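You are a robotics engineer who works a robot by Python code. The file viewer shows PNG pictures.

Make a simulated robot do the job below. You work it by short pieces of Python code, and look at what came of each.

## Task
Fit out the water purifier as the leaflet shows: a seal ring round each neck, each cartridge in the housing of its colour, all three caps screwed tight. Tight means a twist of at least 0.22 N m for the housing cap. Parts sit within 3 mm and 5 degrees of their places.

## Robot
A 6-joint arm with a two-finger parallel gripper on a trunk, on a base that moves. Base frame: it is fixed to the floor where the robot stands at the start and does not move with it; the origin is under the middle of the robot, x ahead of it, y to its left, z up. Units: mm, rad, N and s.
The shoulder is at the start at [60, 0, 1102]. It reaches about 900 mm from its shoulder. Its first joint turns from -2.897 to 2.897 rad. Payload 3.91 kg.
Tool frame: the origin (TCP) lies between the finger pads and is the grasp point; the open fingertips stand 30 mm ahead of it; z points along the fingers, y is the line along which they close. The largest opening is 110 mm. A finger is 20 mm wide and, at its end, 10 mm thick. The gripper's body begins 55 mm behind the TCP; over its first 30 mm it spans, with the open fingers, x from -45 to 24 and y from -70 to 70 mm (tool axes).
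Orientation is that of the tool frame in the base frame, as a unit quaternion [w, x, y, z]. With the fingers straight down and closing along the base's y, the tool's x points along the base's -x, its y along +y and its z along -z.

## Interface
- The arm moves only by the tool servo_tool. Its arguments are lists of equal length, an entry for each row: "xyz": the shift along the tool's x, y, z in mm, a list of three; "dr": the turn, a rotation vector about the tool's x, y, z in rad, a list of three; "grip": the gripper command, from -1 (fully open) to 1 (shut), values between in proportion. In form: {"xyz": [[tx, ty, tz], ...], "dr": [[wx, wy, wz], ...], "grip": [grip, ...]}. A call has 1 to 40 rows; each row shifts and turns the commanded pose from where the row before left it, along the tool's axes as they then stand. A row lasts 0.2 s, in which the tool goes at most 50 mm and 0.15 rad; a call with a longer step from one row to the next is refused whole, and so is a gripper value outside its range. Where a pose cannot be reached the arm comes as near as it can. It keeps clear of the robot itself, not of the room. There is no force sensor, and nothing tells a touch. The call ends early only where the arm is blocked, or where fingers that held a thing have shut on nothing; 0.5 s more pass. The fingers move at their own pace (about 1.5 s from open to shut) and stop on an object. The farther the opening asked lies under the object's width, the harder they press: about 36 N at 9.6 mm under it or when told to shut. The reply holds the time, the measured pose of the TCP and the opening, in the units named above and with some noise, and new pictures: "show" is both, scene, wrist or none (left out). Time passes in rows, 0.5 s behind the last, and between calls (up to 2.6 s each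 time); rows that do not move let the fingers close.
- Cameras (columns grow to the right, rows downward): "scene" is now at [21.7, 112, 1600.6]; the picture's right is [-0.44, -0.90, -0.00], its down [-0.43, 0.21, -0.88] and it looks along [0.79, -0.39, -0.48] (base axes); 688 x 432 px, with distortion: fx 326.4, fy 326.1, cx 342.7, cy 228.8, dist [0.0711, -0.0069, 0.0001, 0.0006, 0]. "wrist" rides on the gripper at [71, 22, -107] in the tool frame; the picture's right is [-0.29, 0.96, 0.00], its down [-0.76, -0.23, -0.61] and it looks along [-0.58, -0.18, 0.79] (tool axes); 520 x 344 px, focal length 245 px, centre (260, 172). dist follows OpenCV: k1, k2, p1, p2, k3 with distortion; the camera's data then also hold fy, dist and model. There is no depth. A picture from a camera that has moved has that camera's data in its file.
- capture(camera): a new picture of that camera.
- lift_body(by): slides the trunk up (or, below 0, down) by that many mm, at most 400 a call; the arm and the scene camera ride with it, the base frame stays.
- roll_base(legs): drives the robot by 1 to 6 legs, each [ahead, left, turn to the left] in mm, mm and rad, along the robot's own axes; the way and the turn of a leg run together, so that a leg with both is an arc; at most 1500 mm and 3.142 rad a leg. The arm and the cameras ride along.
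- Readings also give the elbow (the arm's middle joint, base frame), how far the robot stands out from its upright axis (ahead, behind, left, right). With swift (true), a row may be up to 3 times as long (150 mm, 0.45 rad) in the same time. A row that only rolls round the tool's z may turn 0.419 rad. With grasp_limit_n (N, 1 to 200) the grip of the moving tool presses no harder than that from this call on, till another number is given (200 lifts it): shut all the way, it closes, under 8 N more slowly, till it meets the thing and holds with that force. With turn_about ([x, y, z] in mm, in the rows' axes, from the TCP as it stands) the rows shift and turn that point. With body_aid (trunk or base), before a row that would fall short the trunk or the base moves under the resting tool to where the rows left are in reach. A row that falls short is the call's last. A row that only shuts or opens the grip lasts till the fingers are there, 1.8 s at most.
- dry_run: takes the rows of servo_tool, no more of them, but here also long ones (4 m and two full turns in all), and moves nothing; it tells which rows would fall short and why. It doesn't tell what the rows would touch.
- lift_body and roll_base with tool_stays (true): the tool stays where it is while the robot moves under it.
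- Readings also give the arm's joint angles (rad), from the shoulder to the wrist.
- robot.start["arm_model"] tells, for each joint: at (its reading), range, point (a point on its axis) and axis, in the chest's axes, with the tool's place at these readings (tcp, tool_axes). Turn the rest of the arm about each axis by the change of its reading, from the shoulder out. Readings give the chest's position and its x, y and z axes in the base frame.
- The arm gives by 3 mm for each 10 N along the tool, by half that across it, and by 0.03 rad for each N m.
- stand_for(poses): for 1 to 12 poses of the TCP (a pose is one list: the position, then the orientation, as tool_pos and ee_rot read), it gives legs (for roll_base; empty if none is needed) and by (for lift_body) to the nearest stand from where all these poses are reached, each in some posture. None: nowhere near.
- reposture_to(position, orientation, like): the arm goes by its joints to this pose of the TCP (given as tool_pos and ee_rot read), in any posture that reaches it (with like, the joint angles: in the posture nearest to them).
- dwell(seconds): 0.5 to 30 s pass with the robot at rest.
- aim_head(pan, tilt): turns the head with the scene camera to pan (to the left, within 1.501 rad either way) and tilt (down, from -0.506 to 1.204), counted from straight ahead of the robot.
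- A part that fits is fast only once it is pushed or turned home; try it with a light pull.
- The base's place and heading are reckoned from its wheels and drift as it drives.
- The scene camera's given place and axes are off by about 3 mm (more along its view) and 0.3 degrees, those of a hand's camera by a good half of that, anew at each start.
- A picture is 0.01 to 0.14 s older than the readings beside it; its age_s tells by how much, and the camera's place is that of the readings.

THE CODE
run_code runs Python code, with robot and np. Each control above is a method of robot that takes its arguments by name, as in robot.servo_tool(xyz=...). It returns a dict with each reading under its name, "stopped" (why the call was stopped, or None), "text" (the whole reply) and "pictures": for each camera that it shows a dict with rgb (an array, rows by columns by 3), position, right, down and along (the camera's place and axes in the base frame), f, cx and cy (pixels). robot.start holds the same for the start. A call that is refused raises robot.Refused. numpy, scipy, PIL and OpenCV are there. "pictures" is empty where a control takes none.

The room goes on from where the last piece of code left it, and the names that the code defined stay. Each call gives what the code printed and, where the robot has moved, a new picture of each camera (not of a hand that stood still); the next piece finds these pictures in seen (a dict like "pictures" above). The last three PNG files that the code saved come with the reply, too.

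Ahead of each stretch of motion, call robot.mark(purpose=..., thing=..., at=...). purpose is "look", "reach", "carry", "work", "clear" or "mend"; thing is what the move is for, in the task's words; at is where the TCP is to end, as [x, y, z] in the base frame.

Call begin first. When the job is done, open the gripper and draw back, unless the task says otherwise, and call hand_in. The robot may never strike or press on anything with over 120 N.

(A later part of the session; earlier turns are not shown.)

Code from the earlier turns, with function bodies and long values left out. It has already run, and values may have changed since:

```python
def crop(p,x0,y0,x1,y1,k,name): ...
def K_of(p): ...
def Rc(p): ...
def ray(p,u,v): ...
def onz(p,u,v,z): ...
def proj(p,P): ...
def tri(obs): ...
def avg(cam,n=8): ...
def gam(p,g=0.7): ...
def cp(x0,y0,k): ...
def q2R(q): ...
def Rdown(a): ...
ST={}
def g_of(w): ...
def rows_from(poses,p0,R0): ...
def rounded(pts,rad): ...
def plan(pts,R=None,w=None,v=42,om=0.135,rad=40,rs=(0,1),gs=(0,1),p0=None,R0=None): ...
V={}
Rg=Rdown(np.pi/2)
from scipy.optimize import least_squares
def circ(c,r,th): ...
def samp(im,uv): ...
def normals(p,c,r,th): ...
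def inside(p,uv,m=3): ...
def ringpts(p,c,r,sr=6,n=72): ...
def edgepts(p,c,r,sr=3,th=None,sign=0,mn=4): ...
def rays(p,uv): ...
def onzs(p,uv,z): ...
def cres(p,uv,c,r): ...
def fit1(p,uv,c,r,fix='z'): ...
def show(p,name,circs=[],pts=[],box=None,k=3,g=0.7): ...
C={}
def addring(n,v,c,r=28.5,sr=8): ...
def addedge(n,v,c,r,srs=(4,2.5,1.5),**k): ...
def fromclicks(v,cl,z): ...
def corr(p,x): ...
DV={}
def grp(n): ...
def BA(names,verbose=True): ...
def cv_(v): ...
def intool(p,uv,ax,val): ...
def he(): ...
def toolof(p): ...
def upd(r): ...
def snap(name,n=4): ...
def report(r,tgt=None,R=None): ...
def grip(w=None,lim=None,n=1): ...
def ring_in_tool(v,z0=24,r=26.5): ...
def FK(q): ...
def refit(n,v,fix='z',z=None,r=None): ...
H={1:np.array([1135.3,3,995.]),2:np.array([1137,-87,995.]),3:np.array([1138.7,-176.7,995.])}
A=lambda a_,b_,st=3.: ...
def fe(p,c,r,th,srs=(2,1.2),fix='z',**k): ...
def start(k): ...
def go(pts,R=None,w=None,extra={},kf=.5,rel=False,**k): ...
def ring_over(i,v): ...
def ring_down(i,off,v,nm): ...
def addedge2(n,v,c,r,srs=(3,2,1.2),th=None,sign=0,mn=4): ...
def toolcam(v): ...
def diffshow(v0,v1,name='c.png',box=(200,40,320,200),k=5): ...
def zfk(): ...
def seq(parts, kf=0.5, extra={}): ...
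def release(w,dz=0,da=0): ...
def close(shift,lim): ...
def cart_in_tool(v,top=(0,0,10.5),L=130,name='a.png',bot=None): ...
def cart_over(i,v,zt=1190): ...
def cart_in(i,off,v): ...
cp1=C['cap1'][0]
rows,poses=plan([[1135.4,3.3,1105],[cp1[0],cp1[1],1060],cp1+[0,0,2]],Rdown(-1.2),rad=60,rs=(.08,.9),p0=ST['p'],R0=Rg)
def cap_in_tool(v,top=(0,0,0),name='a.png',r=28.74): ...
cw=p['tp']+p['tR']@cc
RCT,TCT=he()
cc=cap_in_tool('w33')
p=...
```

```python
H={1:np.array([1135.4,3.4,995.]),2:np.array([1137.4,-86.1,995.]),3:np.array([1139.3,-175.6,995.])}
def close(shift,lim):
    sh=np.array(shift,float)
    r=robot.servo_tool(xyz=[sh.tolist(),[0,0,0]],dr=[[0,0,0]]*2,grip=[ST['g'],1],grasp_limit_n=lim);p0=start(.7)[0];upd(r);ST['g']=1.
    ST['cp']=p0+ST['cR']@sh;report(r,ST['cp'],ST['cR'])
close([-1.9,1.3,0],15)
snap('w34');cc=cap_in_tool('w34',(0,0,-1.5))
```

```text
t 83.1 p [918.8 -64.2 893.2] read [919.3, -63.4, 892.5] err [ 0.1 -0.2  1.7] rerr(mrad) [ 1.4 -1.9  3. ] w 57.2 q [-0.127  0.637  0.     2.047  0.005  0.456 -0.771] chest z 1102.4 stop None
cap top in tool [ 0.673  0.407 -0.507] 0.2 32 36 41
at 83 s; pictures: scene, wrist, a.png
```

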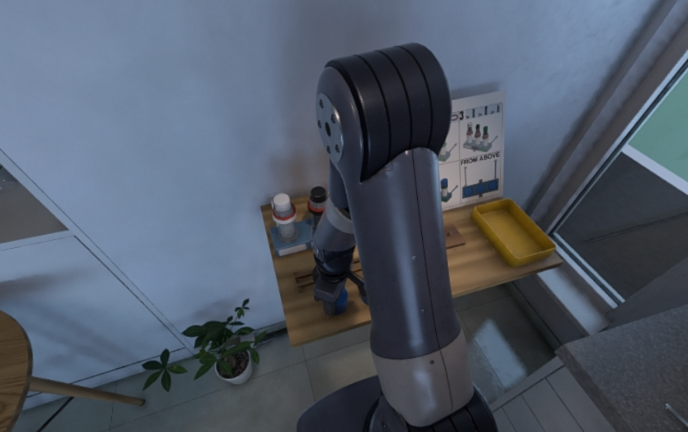

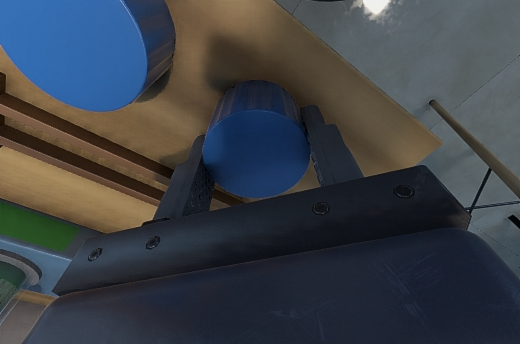

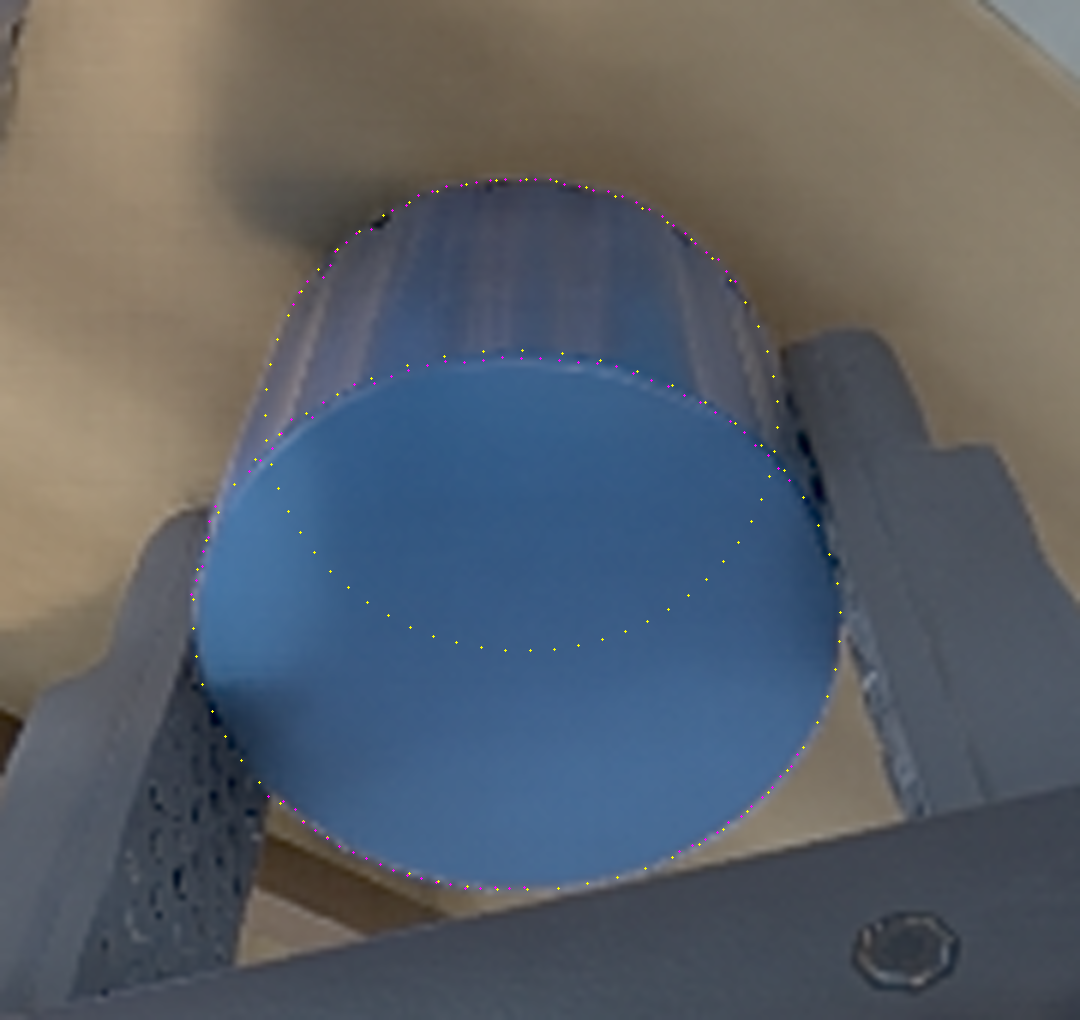

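```python
print('wall',onz(cv_('w32'),413,60,849),onz(cv_('w32'),409,160,849))
def cap_over(i,a0,v):
    R=Rdown(a0);t=H[i]-R@cc;x,y=t[:2];p0=ST['cp']
    go([[p0[0],p0[1],1105],[x,y,1115],[x,y,1046+cc[2]]],R,rad=70,rs=(.03,.9),om=.146)
    snap(v);c2=cap_in_tool(v,cc,name='b.png');p=cv_(v);bw=p['tp']+p['tR']@(cc+[0,0,43]);print('cap bottom',bw,'off',H[i]-bw)
    show(p,'a.png',circs=[(H[i],22.6),(H[i]-[0,0,20],30),(H[i]-[0,0,32],30),(bw,28.74)],box=(195,40,320,140),k=9,g=.6)
robot.mark(purpose="carry",thing="first cap onto the white housing",at=[1135,3,1027])
AA=-3.08
cap_over(1,AA,'w35')
```

```text
wall [1300.451  -37.743  849.   ] [1304.617 -178.129  849.   ]
t 87.8 p [1135.6    4.8 1045.4] read [1134.5, 6.0, 1045.4] err [ 0.9  1.  -0.1] rerr(mrad) [ 0.9 -0.9  1.2] w 57.2 q [-0.199  0.759  0.     1.136  0.     1.244 -2.871] chest z 1102.4 stop None
cap top in tool [ 1.029  0.58  -0.7  ] 0.14 34 32 25
cap bottom [1136.299    4.435 1002.892] off [-0.899 -1.035 -7.892]
at 88 s; pictures: scene, wrist, b.png, a.png
```

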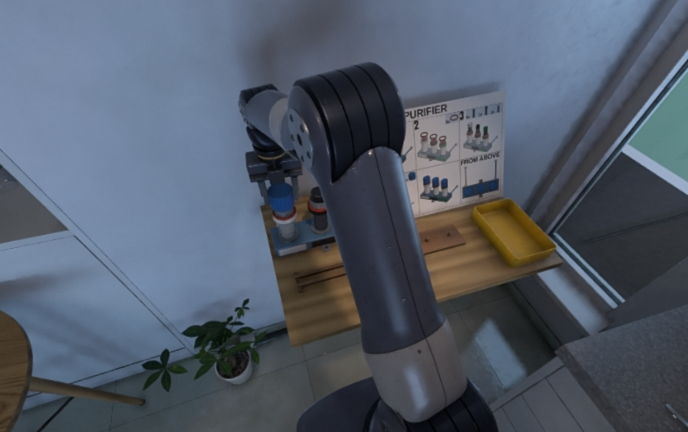

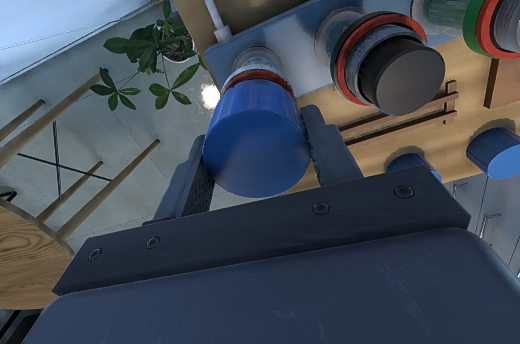

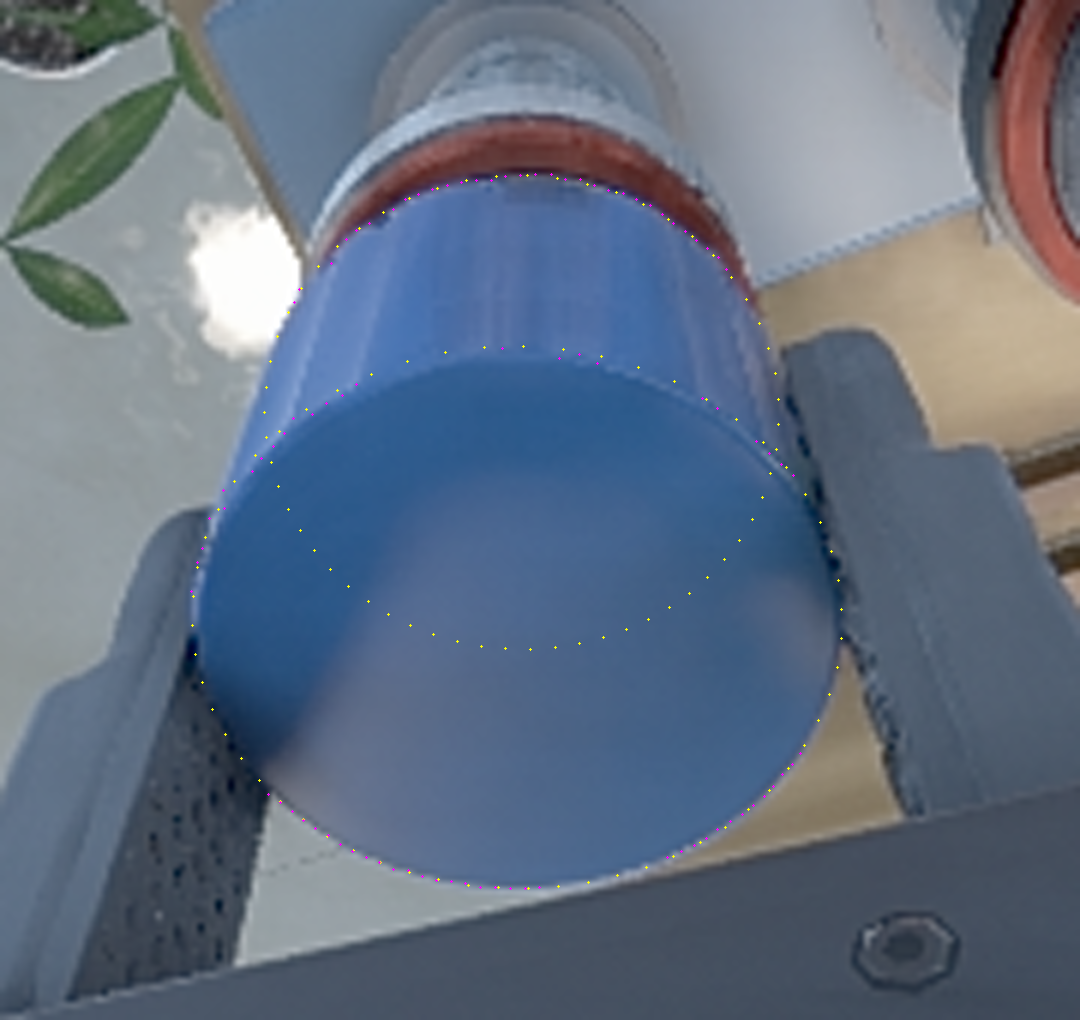

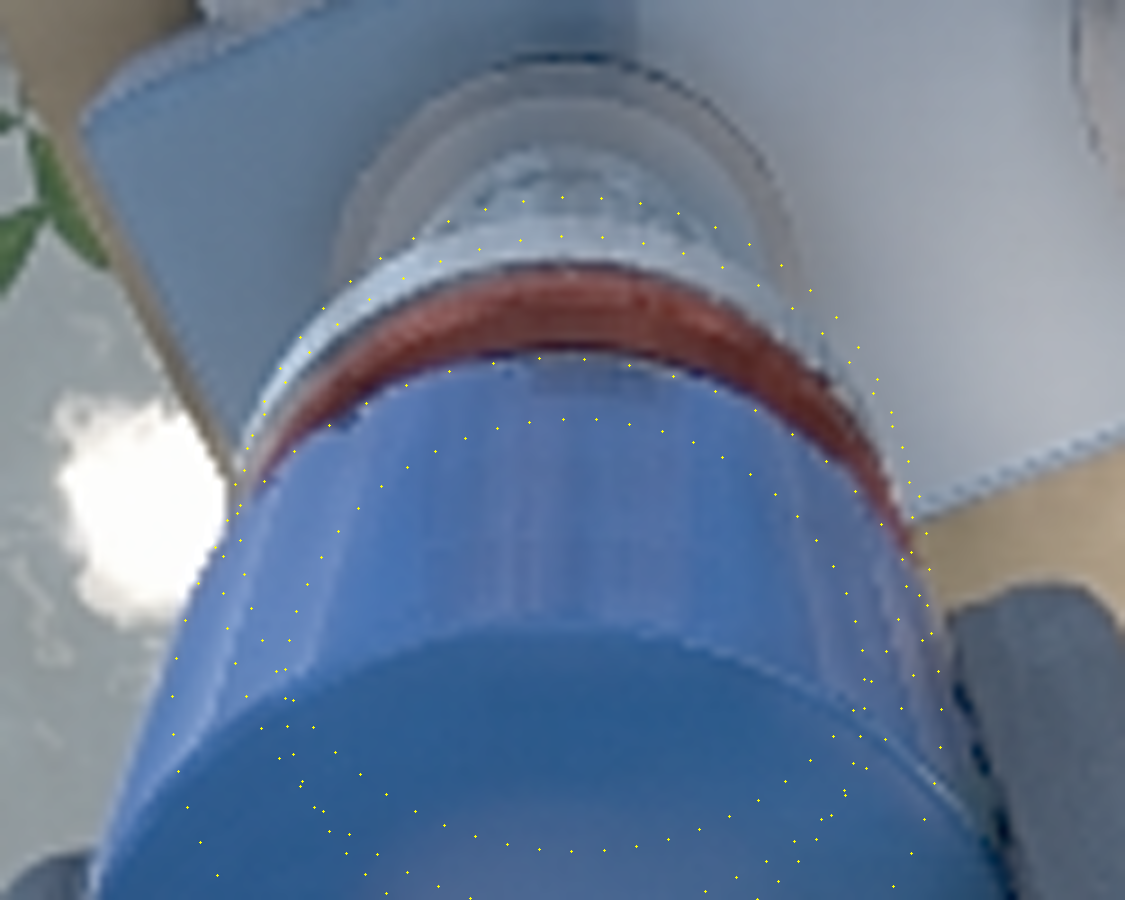

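```python
obs=[]
def near(p,c): 
    d_=p['position']-c;return np.degrees(np.arctan2(d_[1],d_[0]))
for i,v in ((1,'w7'),(1,'w8'),(2,'w13'),(3,'w17'),(2,'w4'),(3,'w3')):
    p=cv_(v);n_=near(p,H[i]);c_=H[i]-[0,0,30];r_=29.6
    for sr in (2.5,1.2):
        uv=edgepts(p,c_,r_,sr,A(n_-60,n_+60));o=least_squares(lambda x:cres(p,uv,[c_[0],c_[1],x[0]],x[1]),[c_[2],r_],loss='soft_l1',f_scale=.3);c_=np.r_[c_[:2],o.x[0]];r_=o.x[1]
    print(v,o.x,np.median(abs(o.fun)));obs.append((p,uv,i))
o=least_squares(lambda x:np.concatenate([cres(p,uv,[H[i][0],H[i][1],x[0]],x[1]) for p,uv,i in obs]),[965,29.6],loss='soft_l1',f_scale=.3);COL=o.x;print(COL)
def collar(i,v,span=55):
    p=cv_(v);n_=near(p,H[i]);c_=np.r_[H[i][:2],COL[0]]
    for sr in (2.5,1.5,1.2):
        uv=edgepts(p,c_,COL[1],sr,A(n_-span,n_+span),mn=3);o=least_squares(lambda x:cres(p,uv,[x[0],x[1],COL[0]],COL[1]),c_[:2],loss='soft_l1',f_scale=.3);c_=np.r_[o.x,COL[0]]
    print('collar',i,c_,np.median(abs(o.fun)).round(2),len(uv));return c_,uv
c1_,u1=collar(1,'w35');c2_,u2=collar(2,'w35')
show(cv_('w35'),'a.png',pts=[u1,u2],circs=[(H[2],22.6),(H[2]+[0,0,22],19)],box=(200,0,460,130),k=6,g=.6)
```

```text
w7 [961.224  30.392] 0.07629297990574527
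w8 [962.27   30.321] 0.07561541710904328
w13 [954.06   28.318] 0.3016971808844705
w17 [955.372  28.155] 0.24802805764867053
w4 [961.338  29.773] 0.1303877492468482
w3 [961.43   30.348] 0.11251422526305843
[961.769  30.183]
collar 1 [1134.04     5.157  961.769] 0.11 37
collar 2 [1135.864  -85.116  961.769] 0.1 37
at 88 s; pictures: a.png
```

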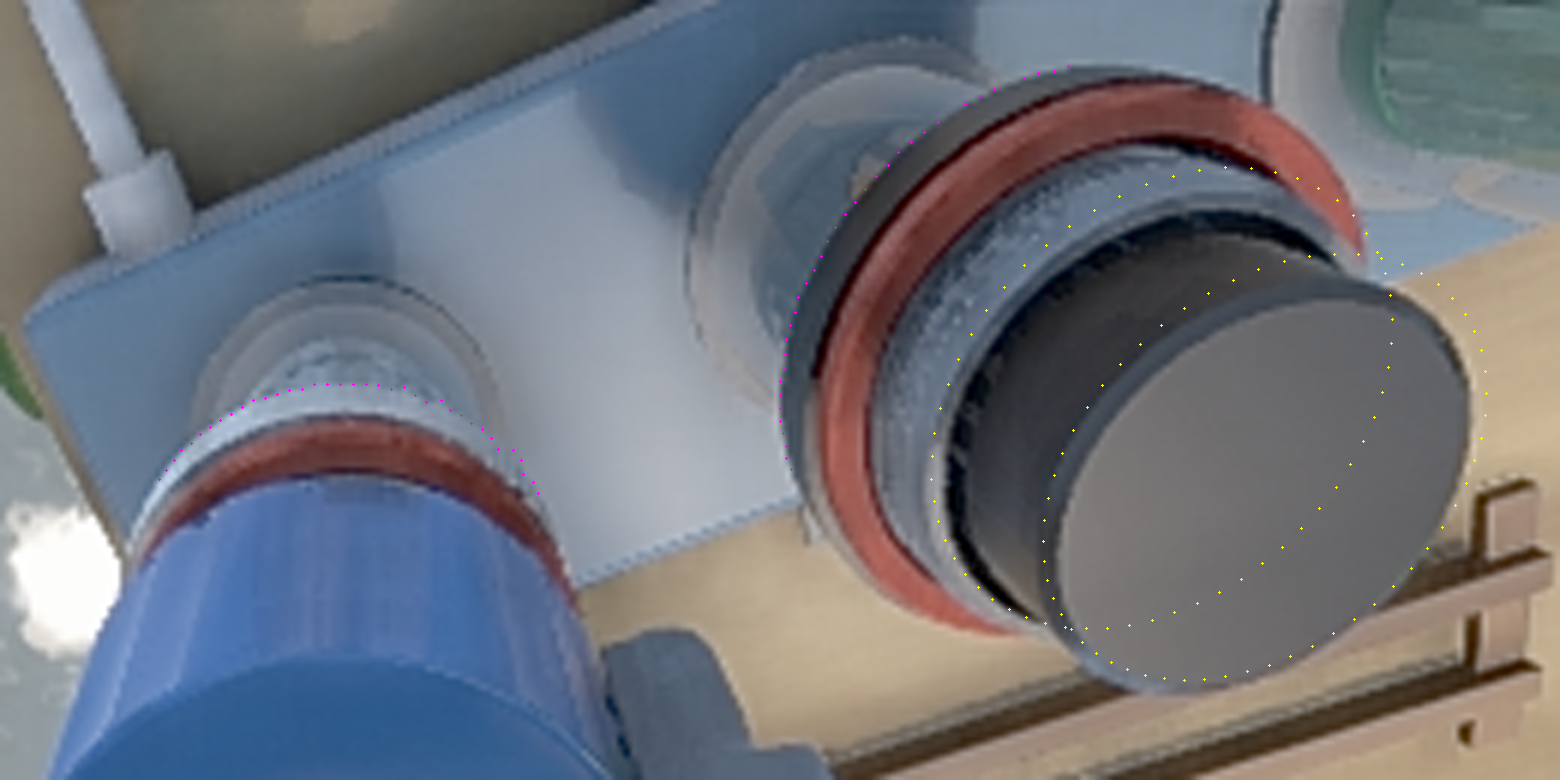

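```python
go([[-2.0,.5,-3],[-2.0,.5,-21.5]],rel=True,v=6,rad=1,kf=0)
def capstate(i,v):
    snap(v);c2=cap_in_tool(v,cc,name='b.png');p=cv_(v);bw=p['tp']+p['tR']@(c2+[0,0,43]);c_,u=collar(i,v)
    a_=ST['q'][6]+ST['q'][0]-.0085
    print('cap bottom',bw,'off',(c_-bw)[:2],'zfk',round(zfk(),1),'zcmd',ST['cp'][2].round(1),'angle',round(a_,3),'cmd',round(AA,3),'lag',round(AA-a_,3))
capstate(1,'w36')
V['s36']=avg('scene');show(cv_('s36'),'a.png',box=(255,170,345,250),k=10,g=.6)
```

```text
t 89.2 p [1134.7    6.  1032.6] read [1133.7, 5.1, 1033.4] err [2.  1.6 8.6] rerr(mrad) [  0.9 -10.2   0.6] w 57.3 q [-0.201  0.77   0.     1.164  0.     1.199 -2.871] chest z 1102.8 stop None
cap top in tool [ 0.709  0.486 -0.287] 0.16 34 36 40
collar 1 [1134.557    3.512  961.769] 0.63 20
cap bottom [1135.848    5.506  989.846] off [-1.29  -1.994] zfk 1031.7 zcmd 1024.0 angle -3.081 cmd -3.08 lag 0.001
at 89 s; pictures: scene, wrist, b.png, a.png
```

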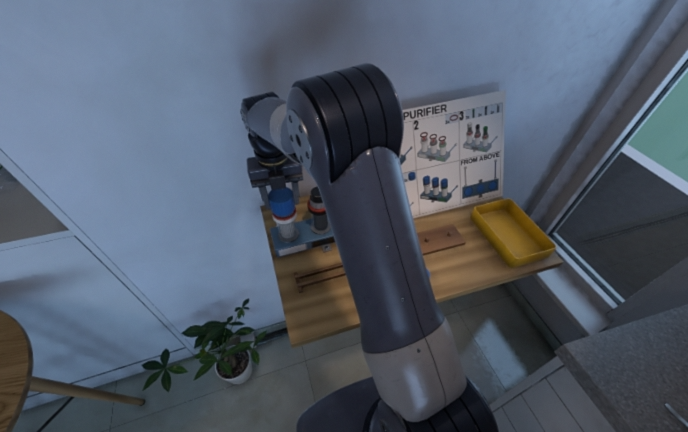

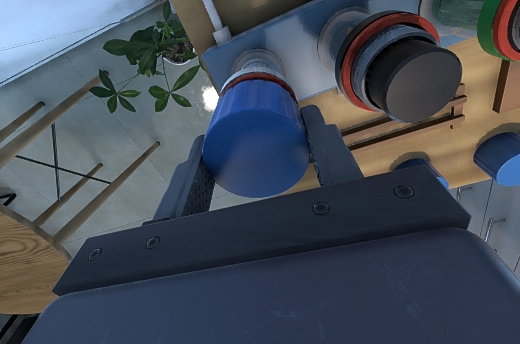

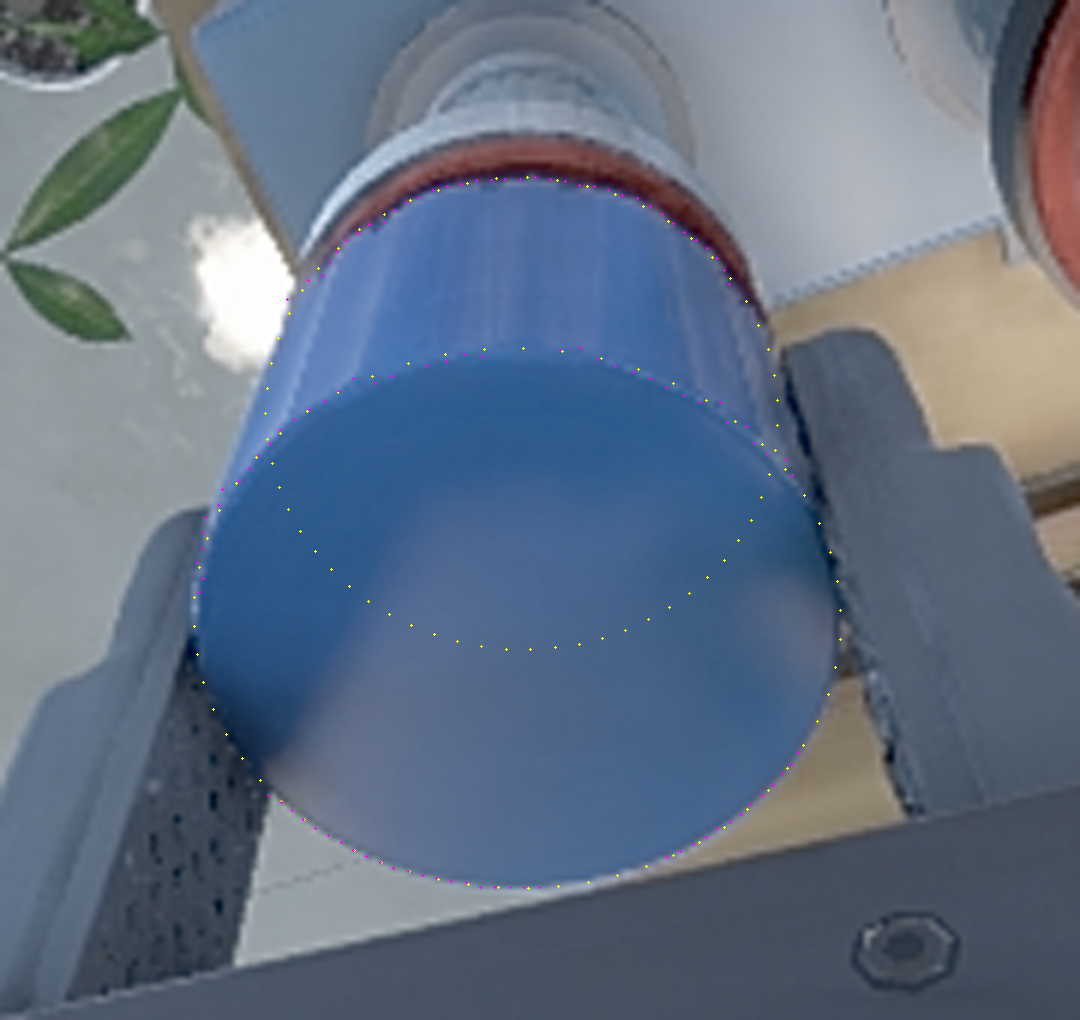

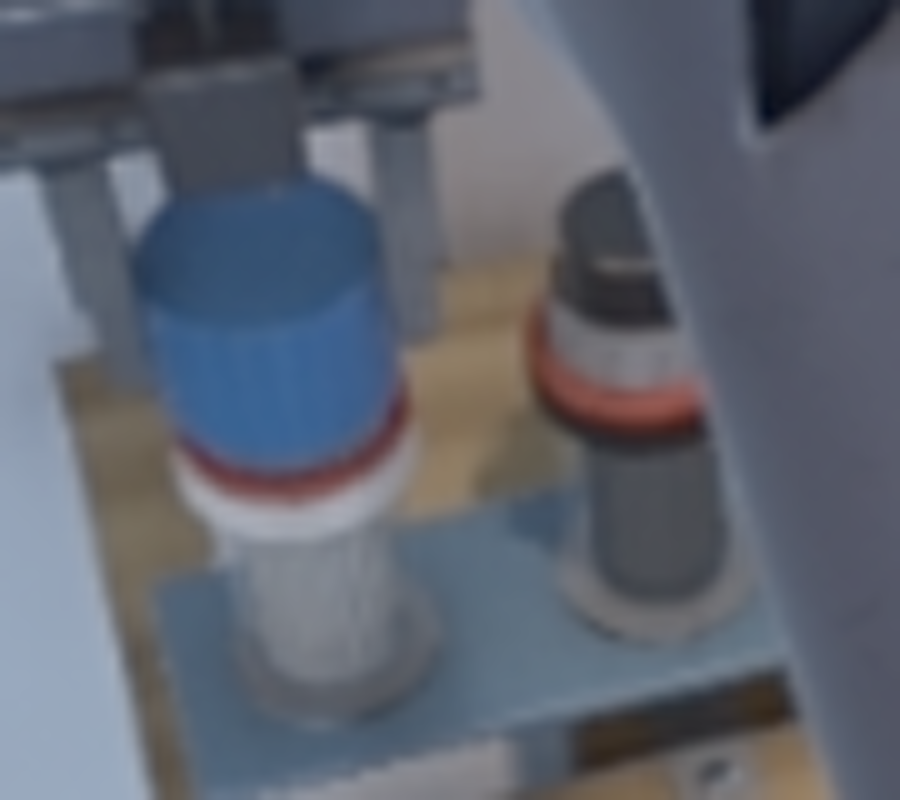

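```python
ST['cp'][:2]=(H[1]-ST['cR']@cc)[:2]+[.3,0]
def turn(i,da,z0,z1,step=.145):
    global AA
    n=int(np.ceil(abs(da)/step));poses=[]
    for k in range(1,n+1):
        R=Rdown(AA+da*k/n);p=H[i]-R@(cc*[.7,.3,1]);p[2]=z0+(z1-z0)*k/n;poses.append((p,R))
    xyz,dr=rows_from(poses,ST['cp'],ST['cR'])
    r=robot.servo_tool(xyz=xyz,dr=dr,grip=[ST['g']]*n);upd(r);ST['cp'],ST['cR']=poses[-1];AA+=da;report(r,*poses[-1])
    if r['stopped']: print(r['text'])
robot.mark(purpose="work",thing="screw the cap onto the white housing",at=[1135,3,1024])
turn(1,2.0,1028.5,1027.5)
capstate(1,'w37');diffshow('w36','w37',box=(195,50,320,200),k=6)
```

```text
t 92.6 p [1134.6    6.4 1031.2] read [1135.1, 6.5, 1031.8] err [-1.1  2.7  3.7] rerr(mrad) [ 0.6 -5.7 -0.1] w 56.8 q [-0.201  0.777  0.     1.152  0.     1.208 -0.869] chest z 1102.6 stop None
cap top in tool [ 0.987  0.653 -0.674] 0.16 36 34 29
collar 1 [1134.333    6.399  961.769] 0.09 25
cap bottom [1133.781    5.908  988.825] off [0.552 0.491] zfk 1031.6 zcmd 1027.5 angle -1.078 cmd -1.08 lag -0.002
at 93 s; pictures: scene, wrist, b.png, c.png
```

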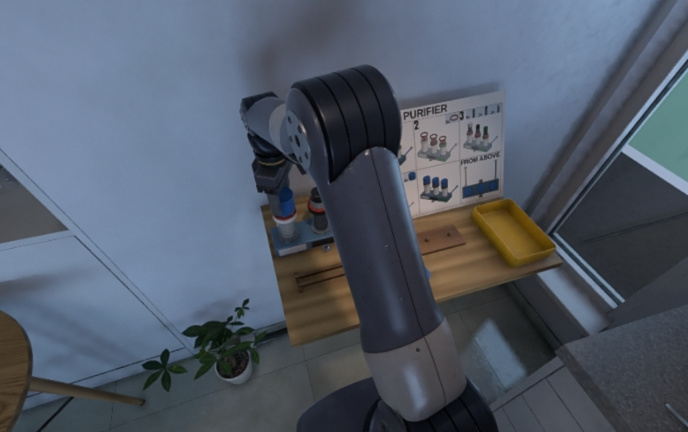

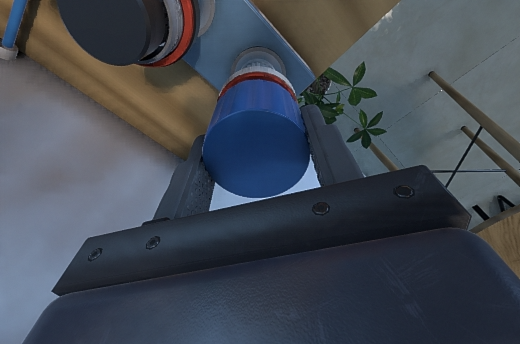

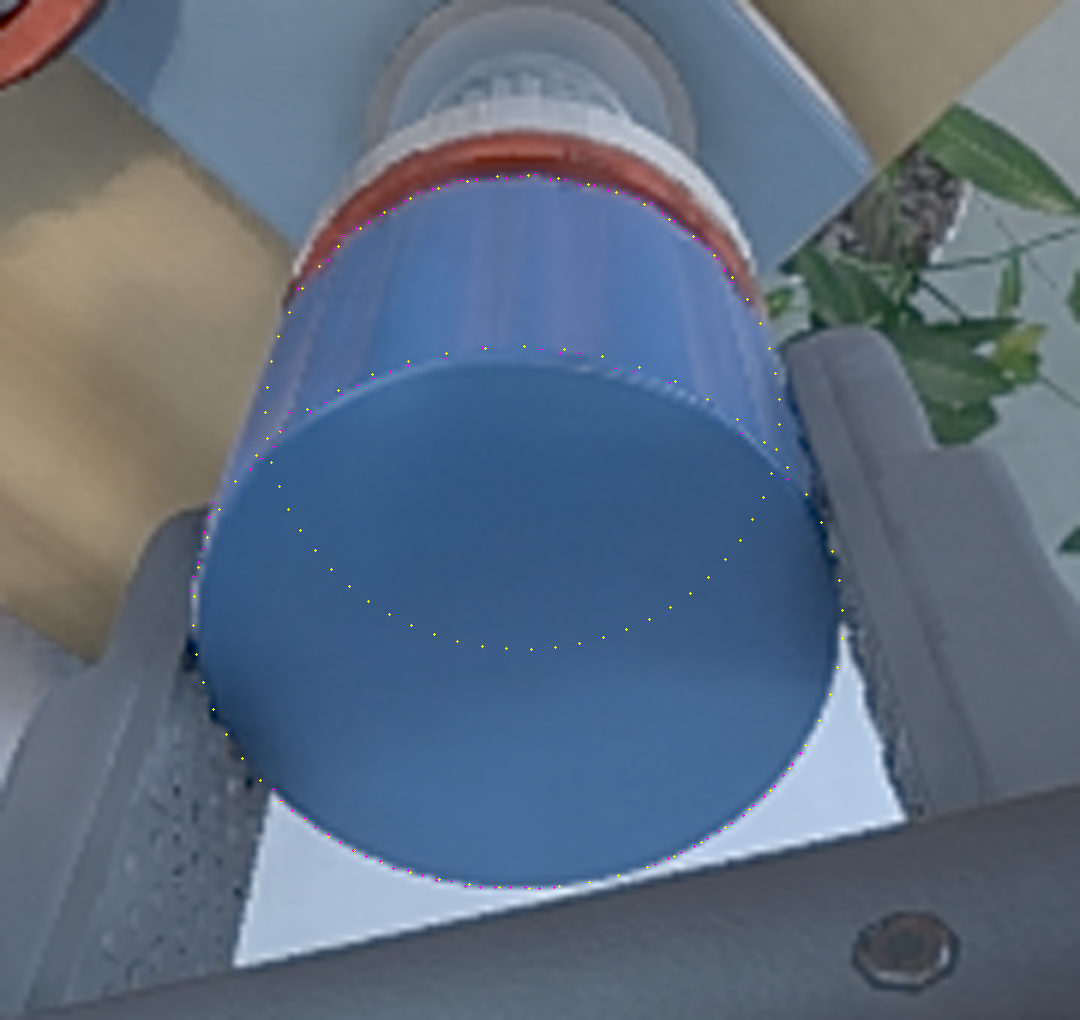

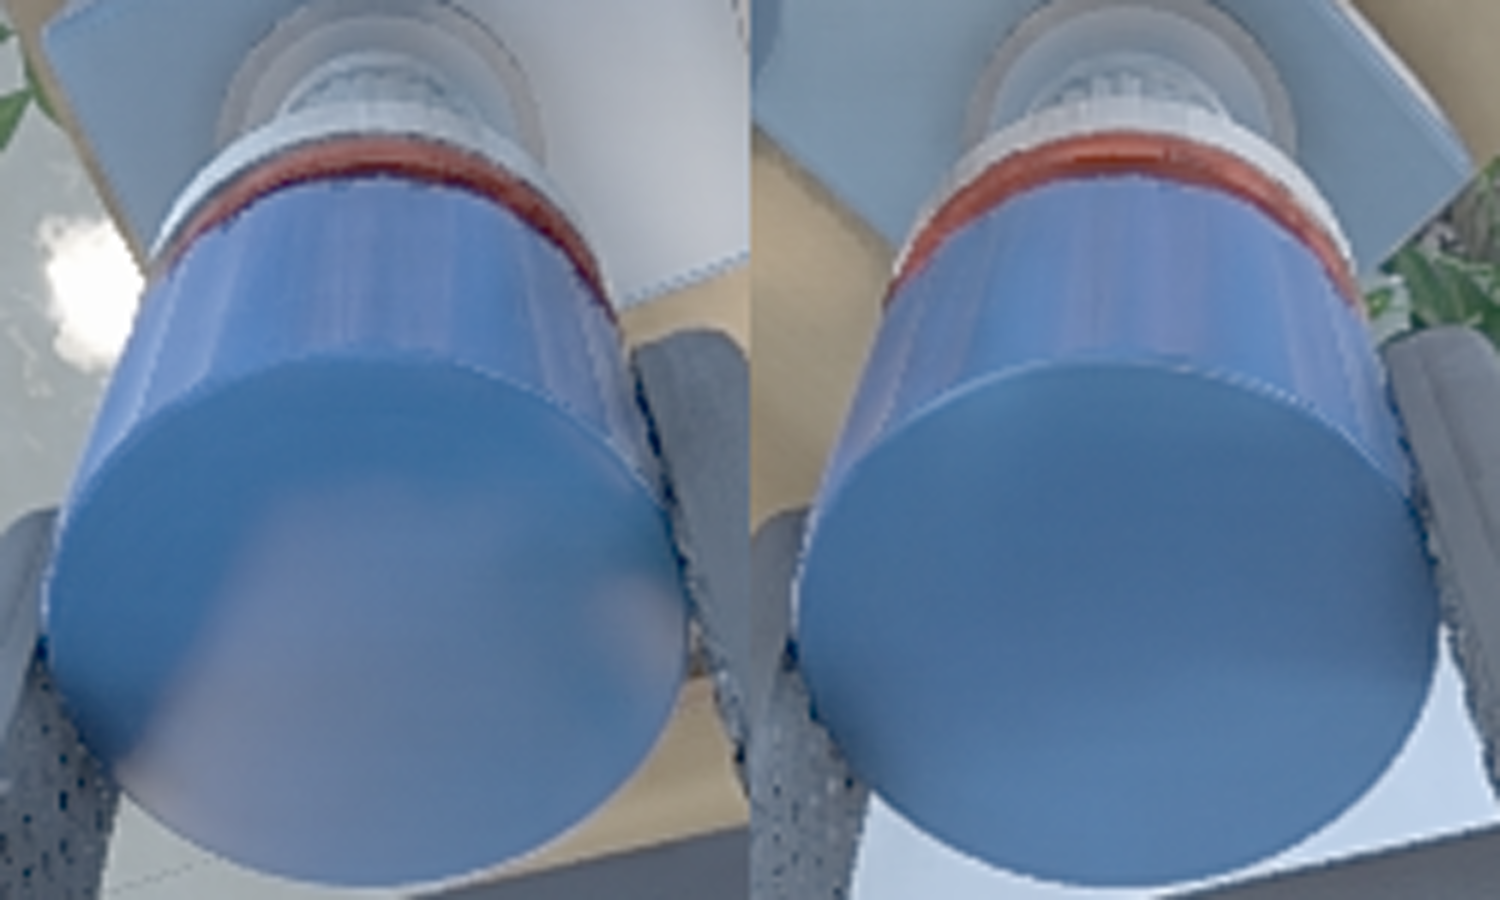

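```python
turn(1,2.2,1027.5,1026.5)
capstate(1,'w38');diffshow('w37','w38',box=(195,50,320,200),k=6)
```

```text
t 96.3 p [1135.1    4.3 1030.2] read [1135.1, 5.2, 1030.7] err [-0.4  1.4  3.7] rerr(mrad) [-2.5 -5.  -2.5] w 56.8 q [-0.197  0.775  0.     1.159 -0.002  1.201  1.328] chest z 1102.6 stop None
cap top in tool [ 0.97   0.449 -1.619] 0.2 31 37 33
collar 1 [1135.329    4.31   961.769] 0.1 36
cap bottom [1135.246    5.272  988.786] off [ 0.082 -0.962] zfk 1030.5 zcmd 1026.5 angle 1.122 cmd 1.12 lag -0.002
at 96 s; pictures: scene, wrist, b.png, c.png
```

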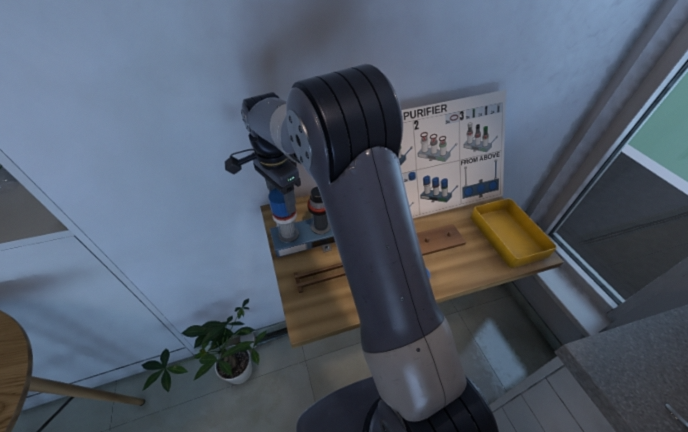

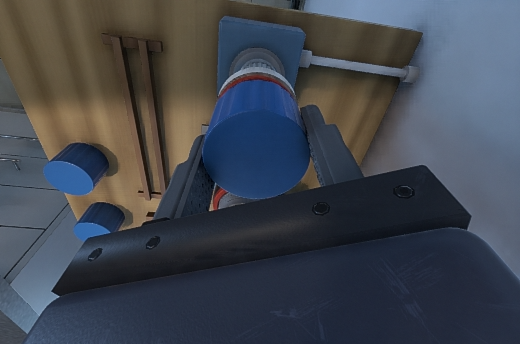

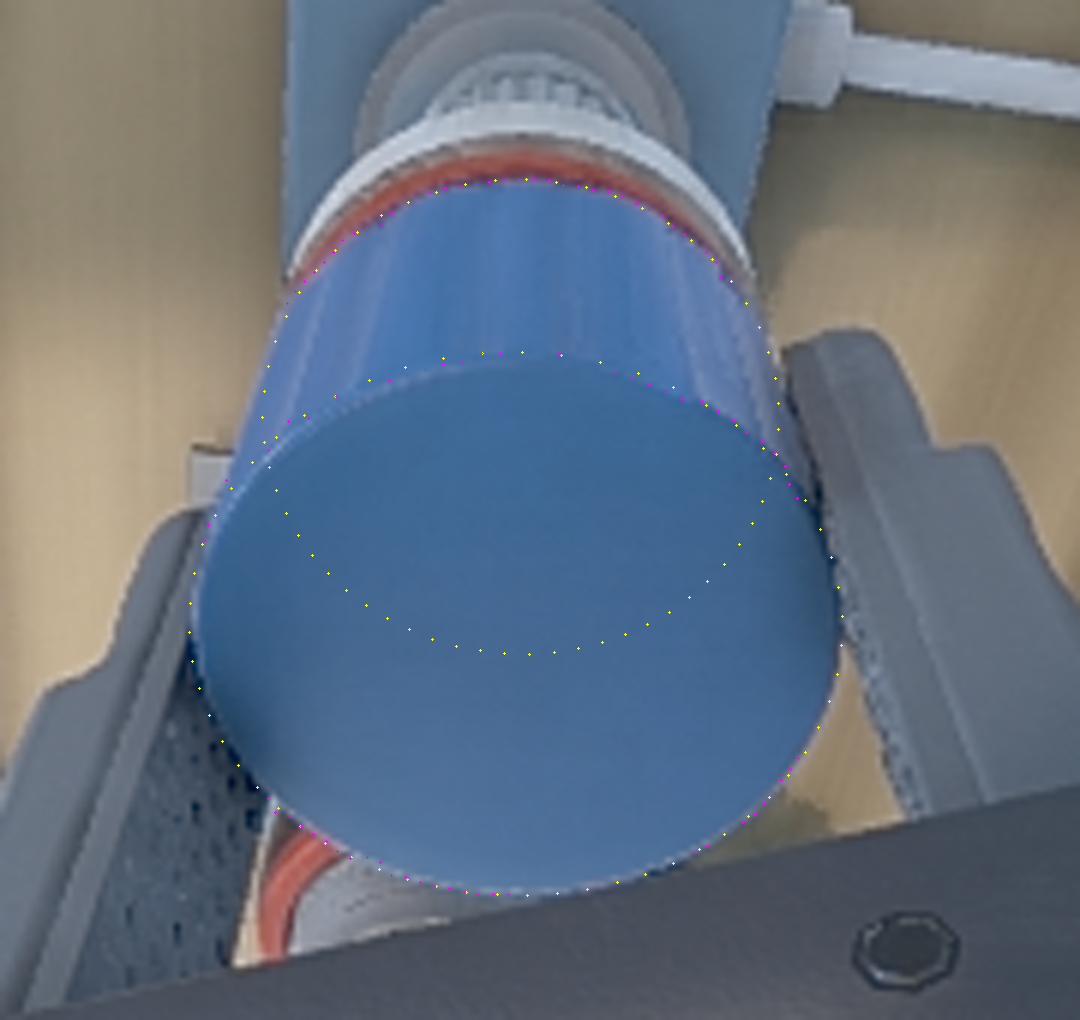

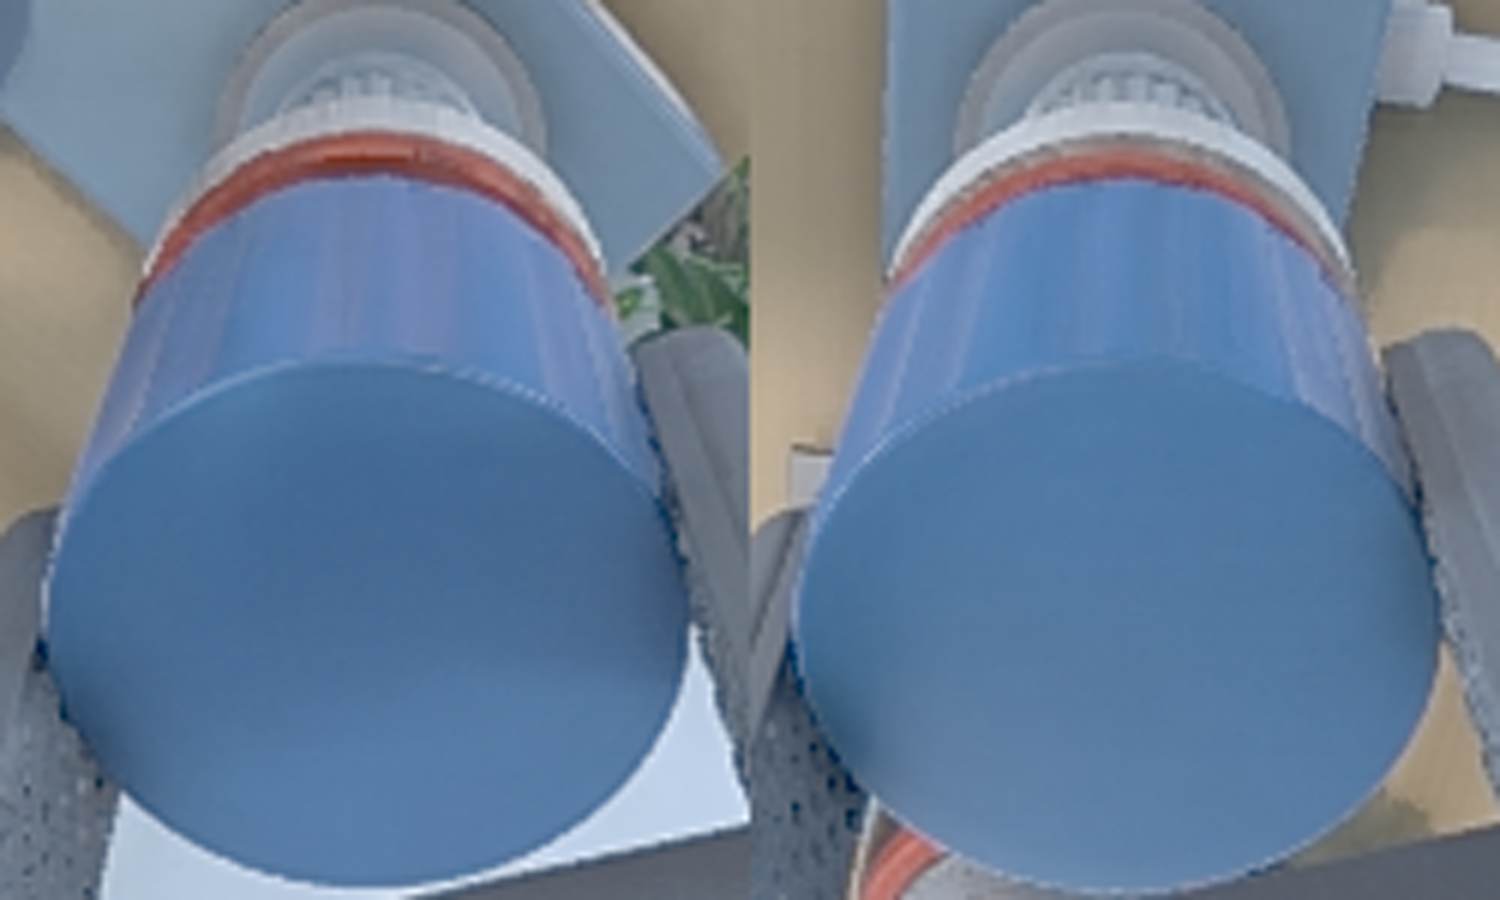

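```python
V['s38']=avg('scene',12)
diffshow('s36','s38',box=(262,175,307,235),k=16)
def capz_scene(i,v,th=A(135,225),z=986):
    p=cv_(v)
    for sr in (2,1.5):
        uv=edgepts(p,[*H[i][:2],z],28.74,sr,th);o=least_squares(lambda x:cres(p,uv,[*H[i][:2],x[0]],28.74),[z],loss='soft_l1',f_scale=.2);z=o.x[0]
    return z,len(uv)
for v in ('s36','s38'):
    print(capz_scene(1,v,A(130,175)))
    print(V[v]['rgb'][208:226,279].round().T)
```

```text
(np.float64(986.5431927759043), 13)
[[ 22.  22.  22.  22.  21.  22.  25.  33.  42.  47.  62.  82. 110. 126. 123. 105.  82.  75.]
 [ 53.  54.  54.  53.  53.  53.  52.  50.  42.  25.  29.  55.  99. 128. 129. 112.  89.  84.]
 [101. 102. 102. 102. 101. 101.  97.  86.  64.  35.  32.  59. 107. 140. 143. 126. 102.  97.]]
(np.float64(986.2115980854066), 11)
[[ 24.  23.  23.  23.  23.  23.  24.  30.  40.  45.  60.  79. 104. 126. 123. 104.  81.  75.]
 [ 56.  55.  55.  54.  54.  54.  53.  51.  45.  28.  29.  51.  92. 127. 129. 111.  88.  83.]
 [105. 104. 104. 103. 103. 103. 100.  93.  76.  44.  35.  55. 101. 138. 142. 124. 101.  96.]]
at 96 s; pictures: c.png
```

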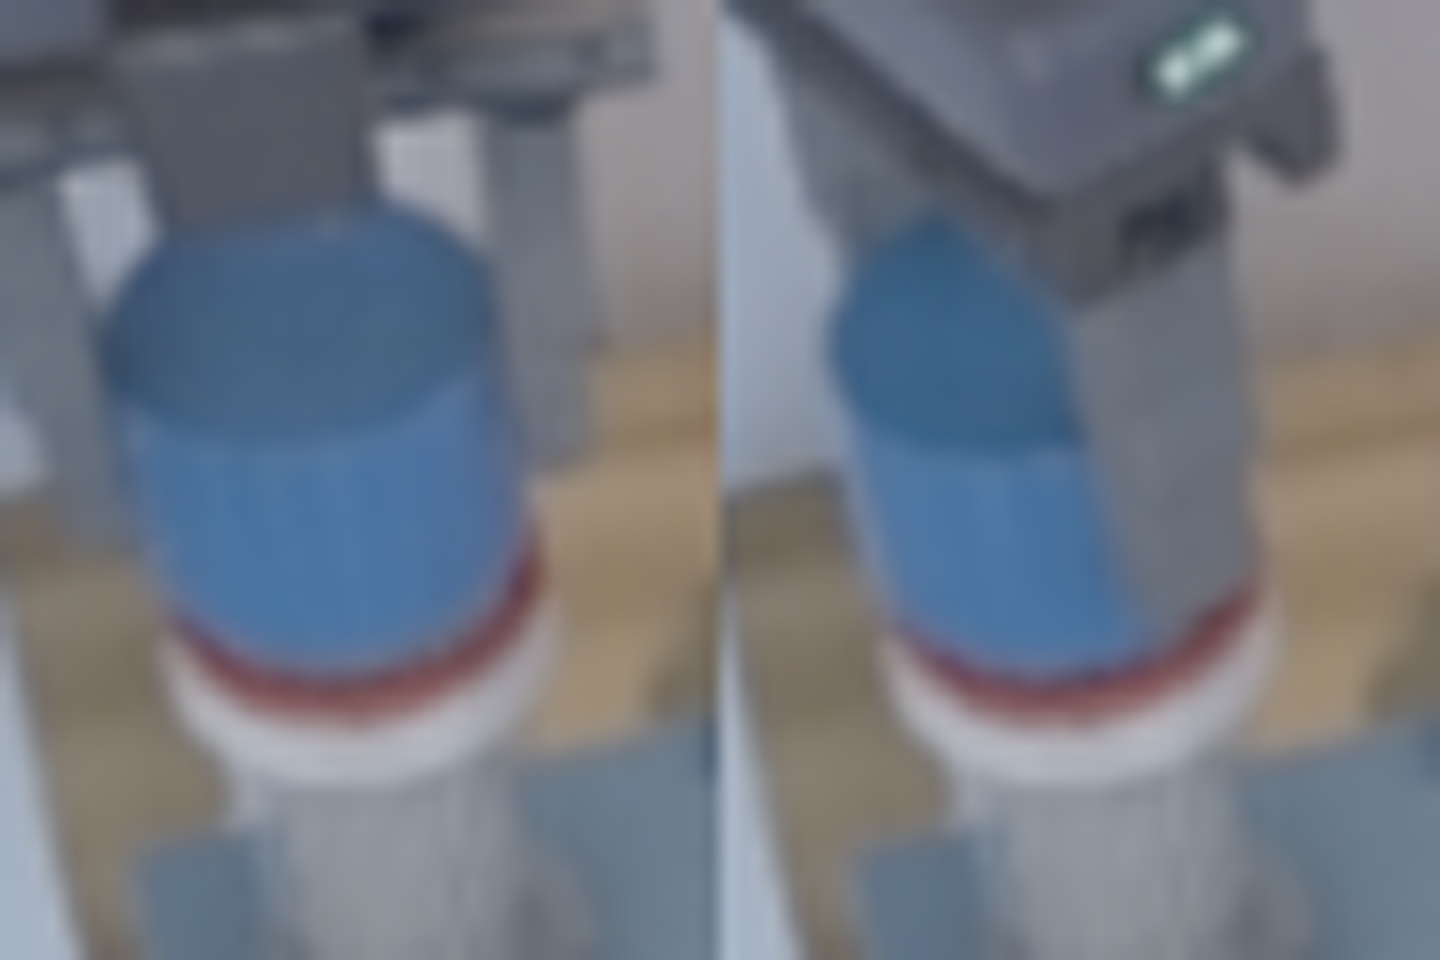

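```python
turn(1,1.62,1026.8,1026.3)
cc[2]=-1.3
capstate(1,'w39');diffshow('w38','w39',box=(195,50,320,200),k=6)
V['s39']=avg('scene',12);print(V['s39']['rgb'][208:226,279].round().T)
diffshow('s36','s39',name='a.png',box=(262,175,307,235),k=16)
```

```text
t 99.0 p [1133.1    4.9 1028.8] read [1133.7, 6.4, 1028.0] err [-1.8  1.6  2.5] rerr(mrad) [-3.2 -4.4 -1.9] w 56.8 q [-0.199  0.773  0.     1.164 -0.002  1.199  2.95 ] chest z 1102.6 stop None
cap top in tool [ 0.554  0.581 -0.742] 0.16 32 37 37
collar 1 [1134.692    3.138  961.769] 0.4 16
cap bottom [1134.019    4.44   986.579] off [ 0.673 -1.303] zfk 1030.1 zcmd 1026.3 angle 2.742 cmd 2.74 lag -0.002
[[ 20.  20.  20.  20.  21.  22.  23.  30.  40.  45.  60.  79. 110. 124. 121. 102.  82.  76.]
 [ 51.  51.  50.  51.  52.  52.  51.  50.  44.  27.  30.  54. 100. 126. 127. 109.  89.  84.]
 [ 98.  97.  97.  97.  98.  98.  96.  90.  74.  43.  36.  59. 108. 138. 141. 123. 103.  98.]]
at 99 s; pictures: scene, wrist, b.png, c.png, a.png
```

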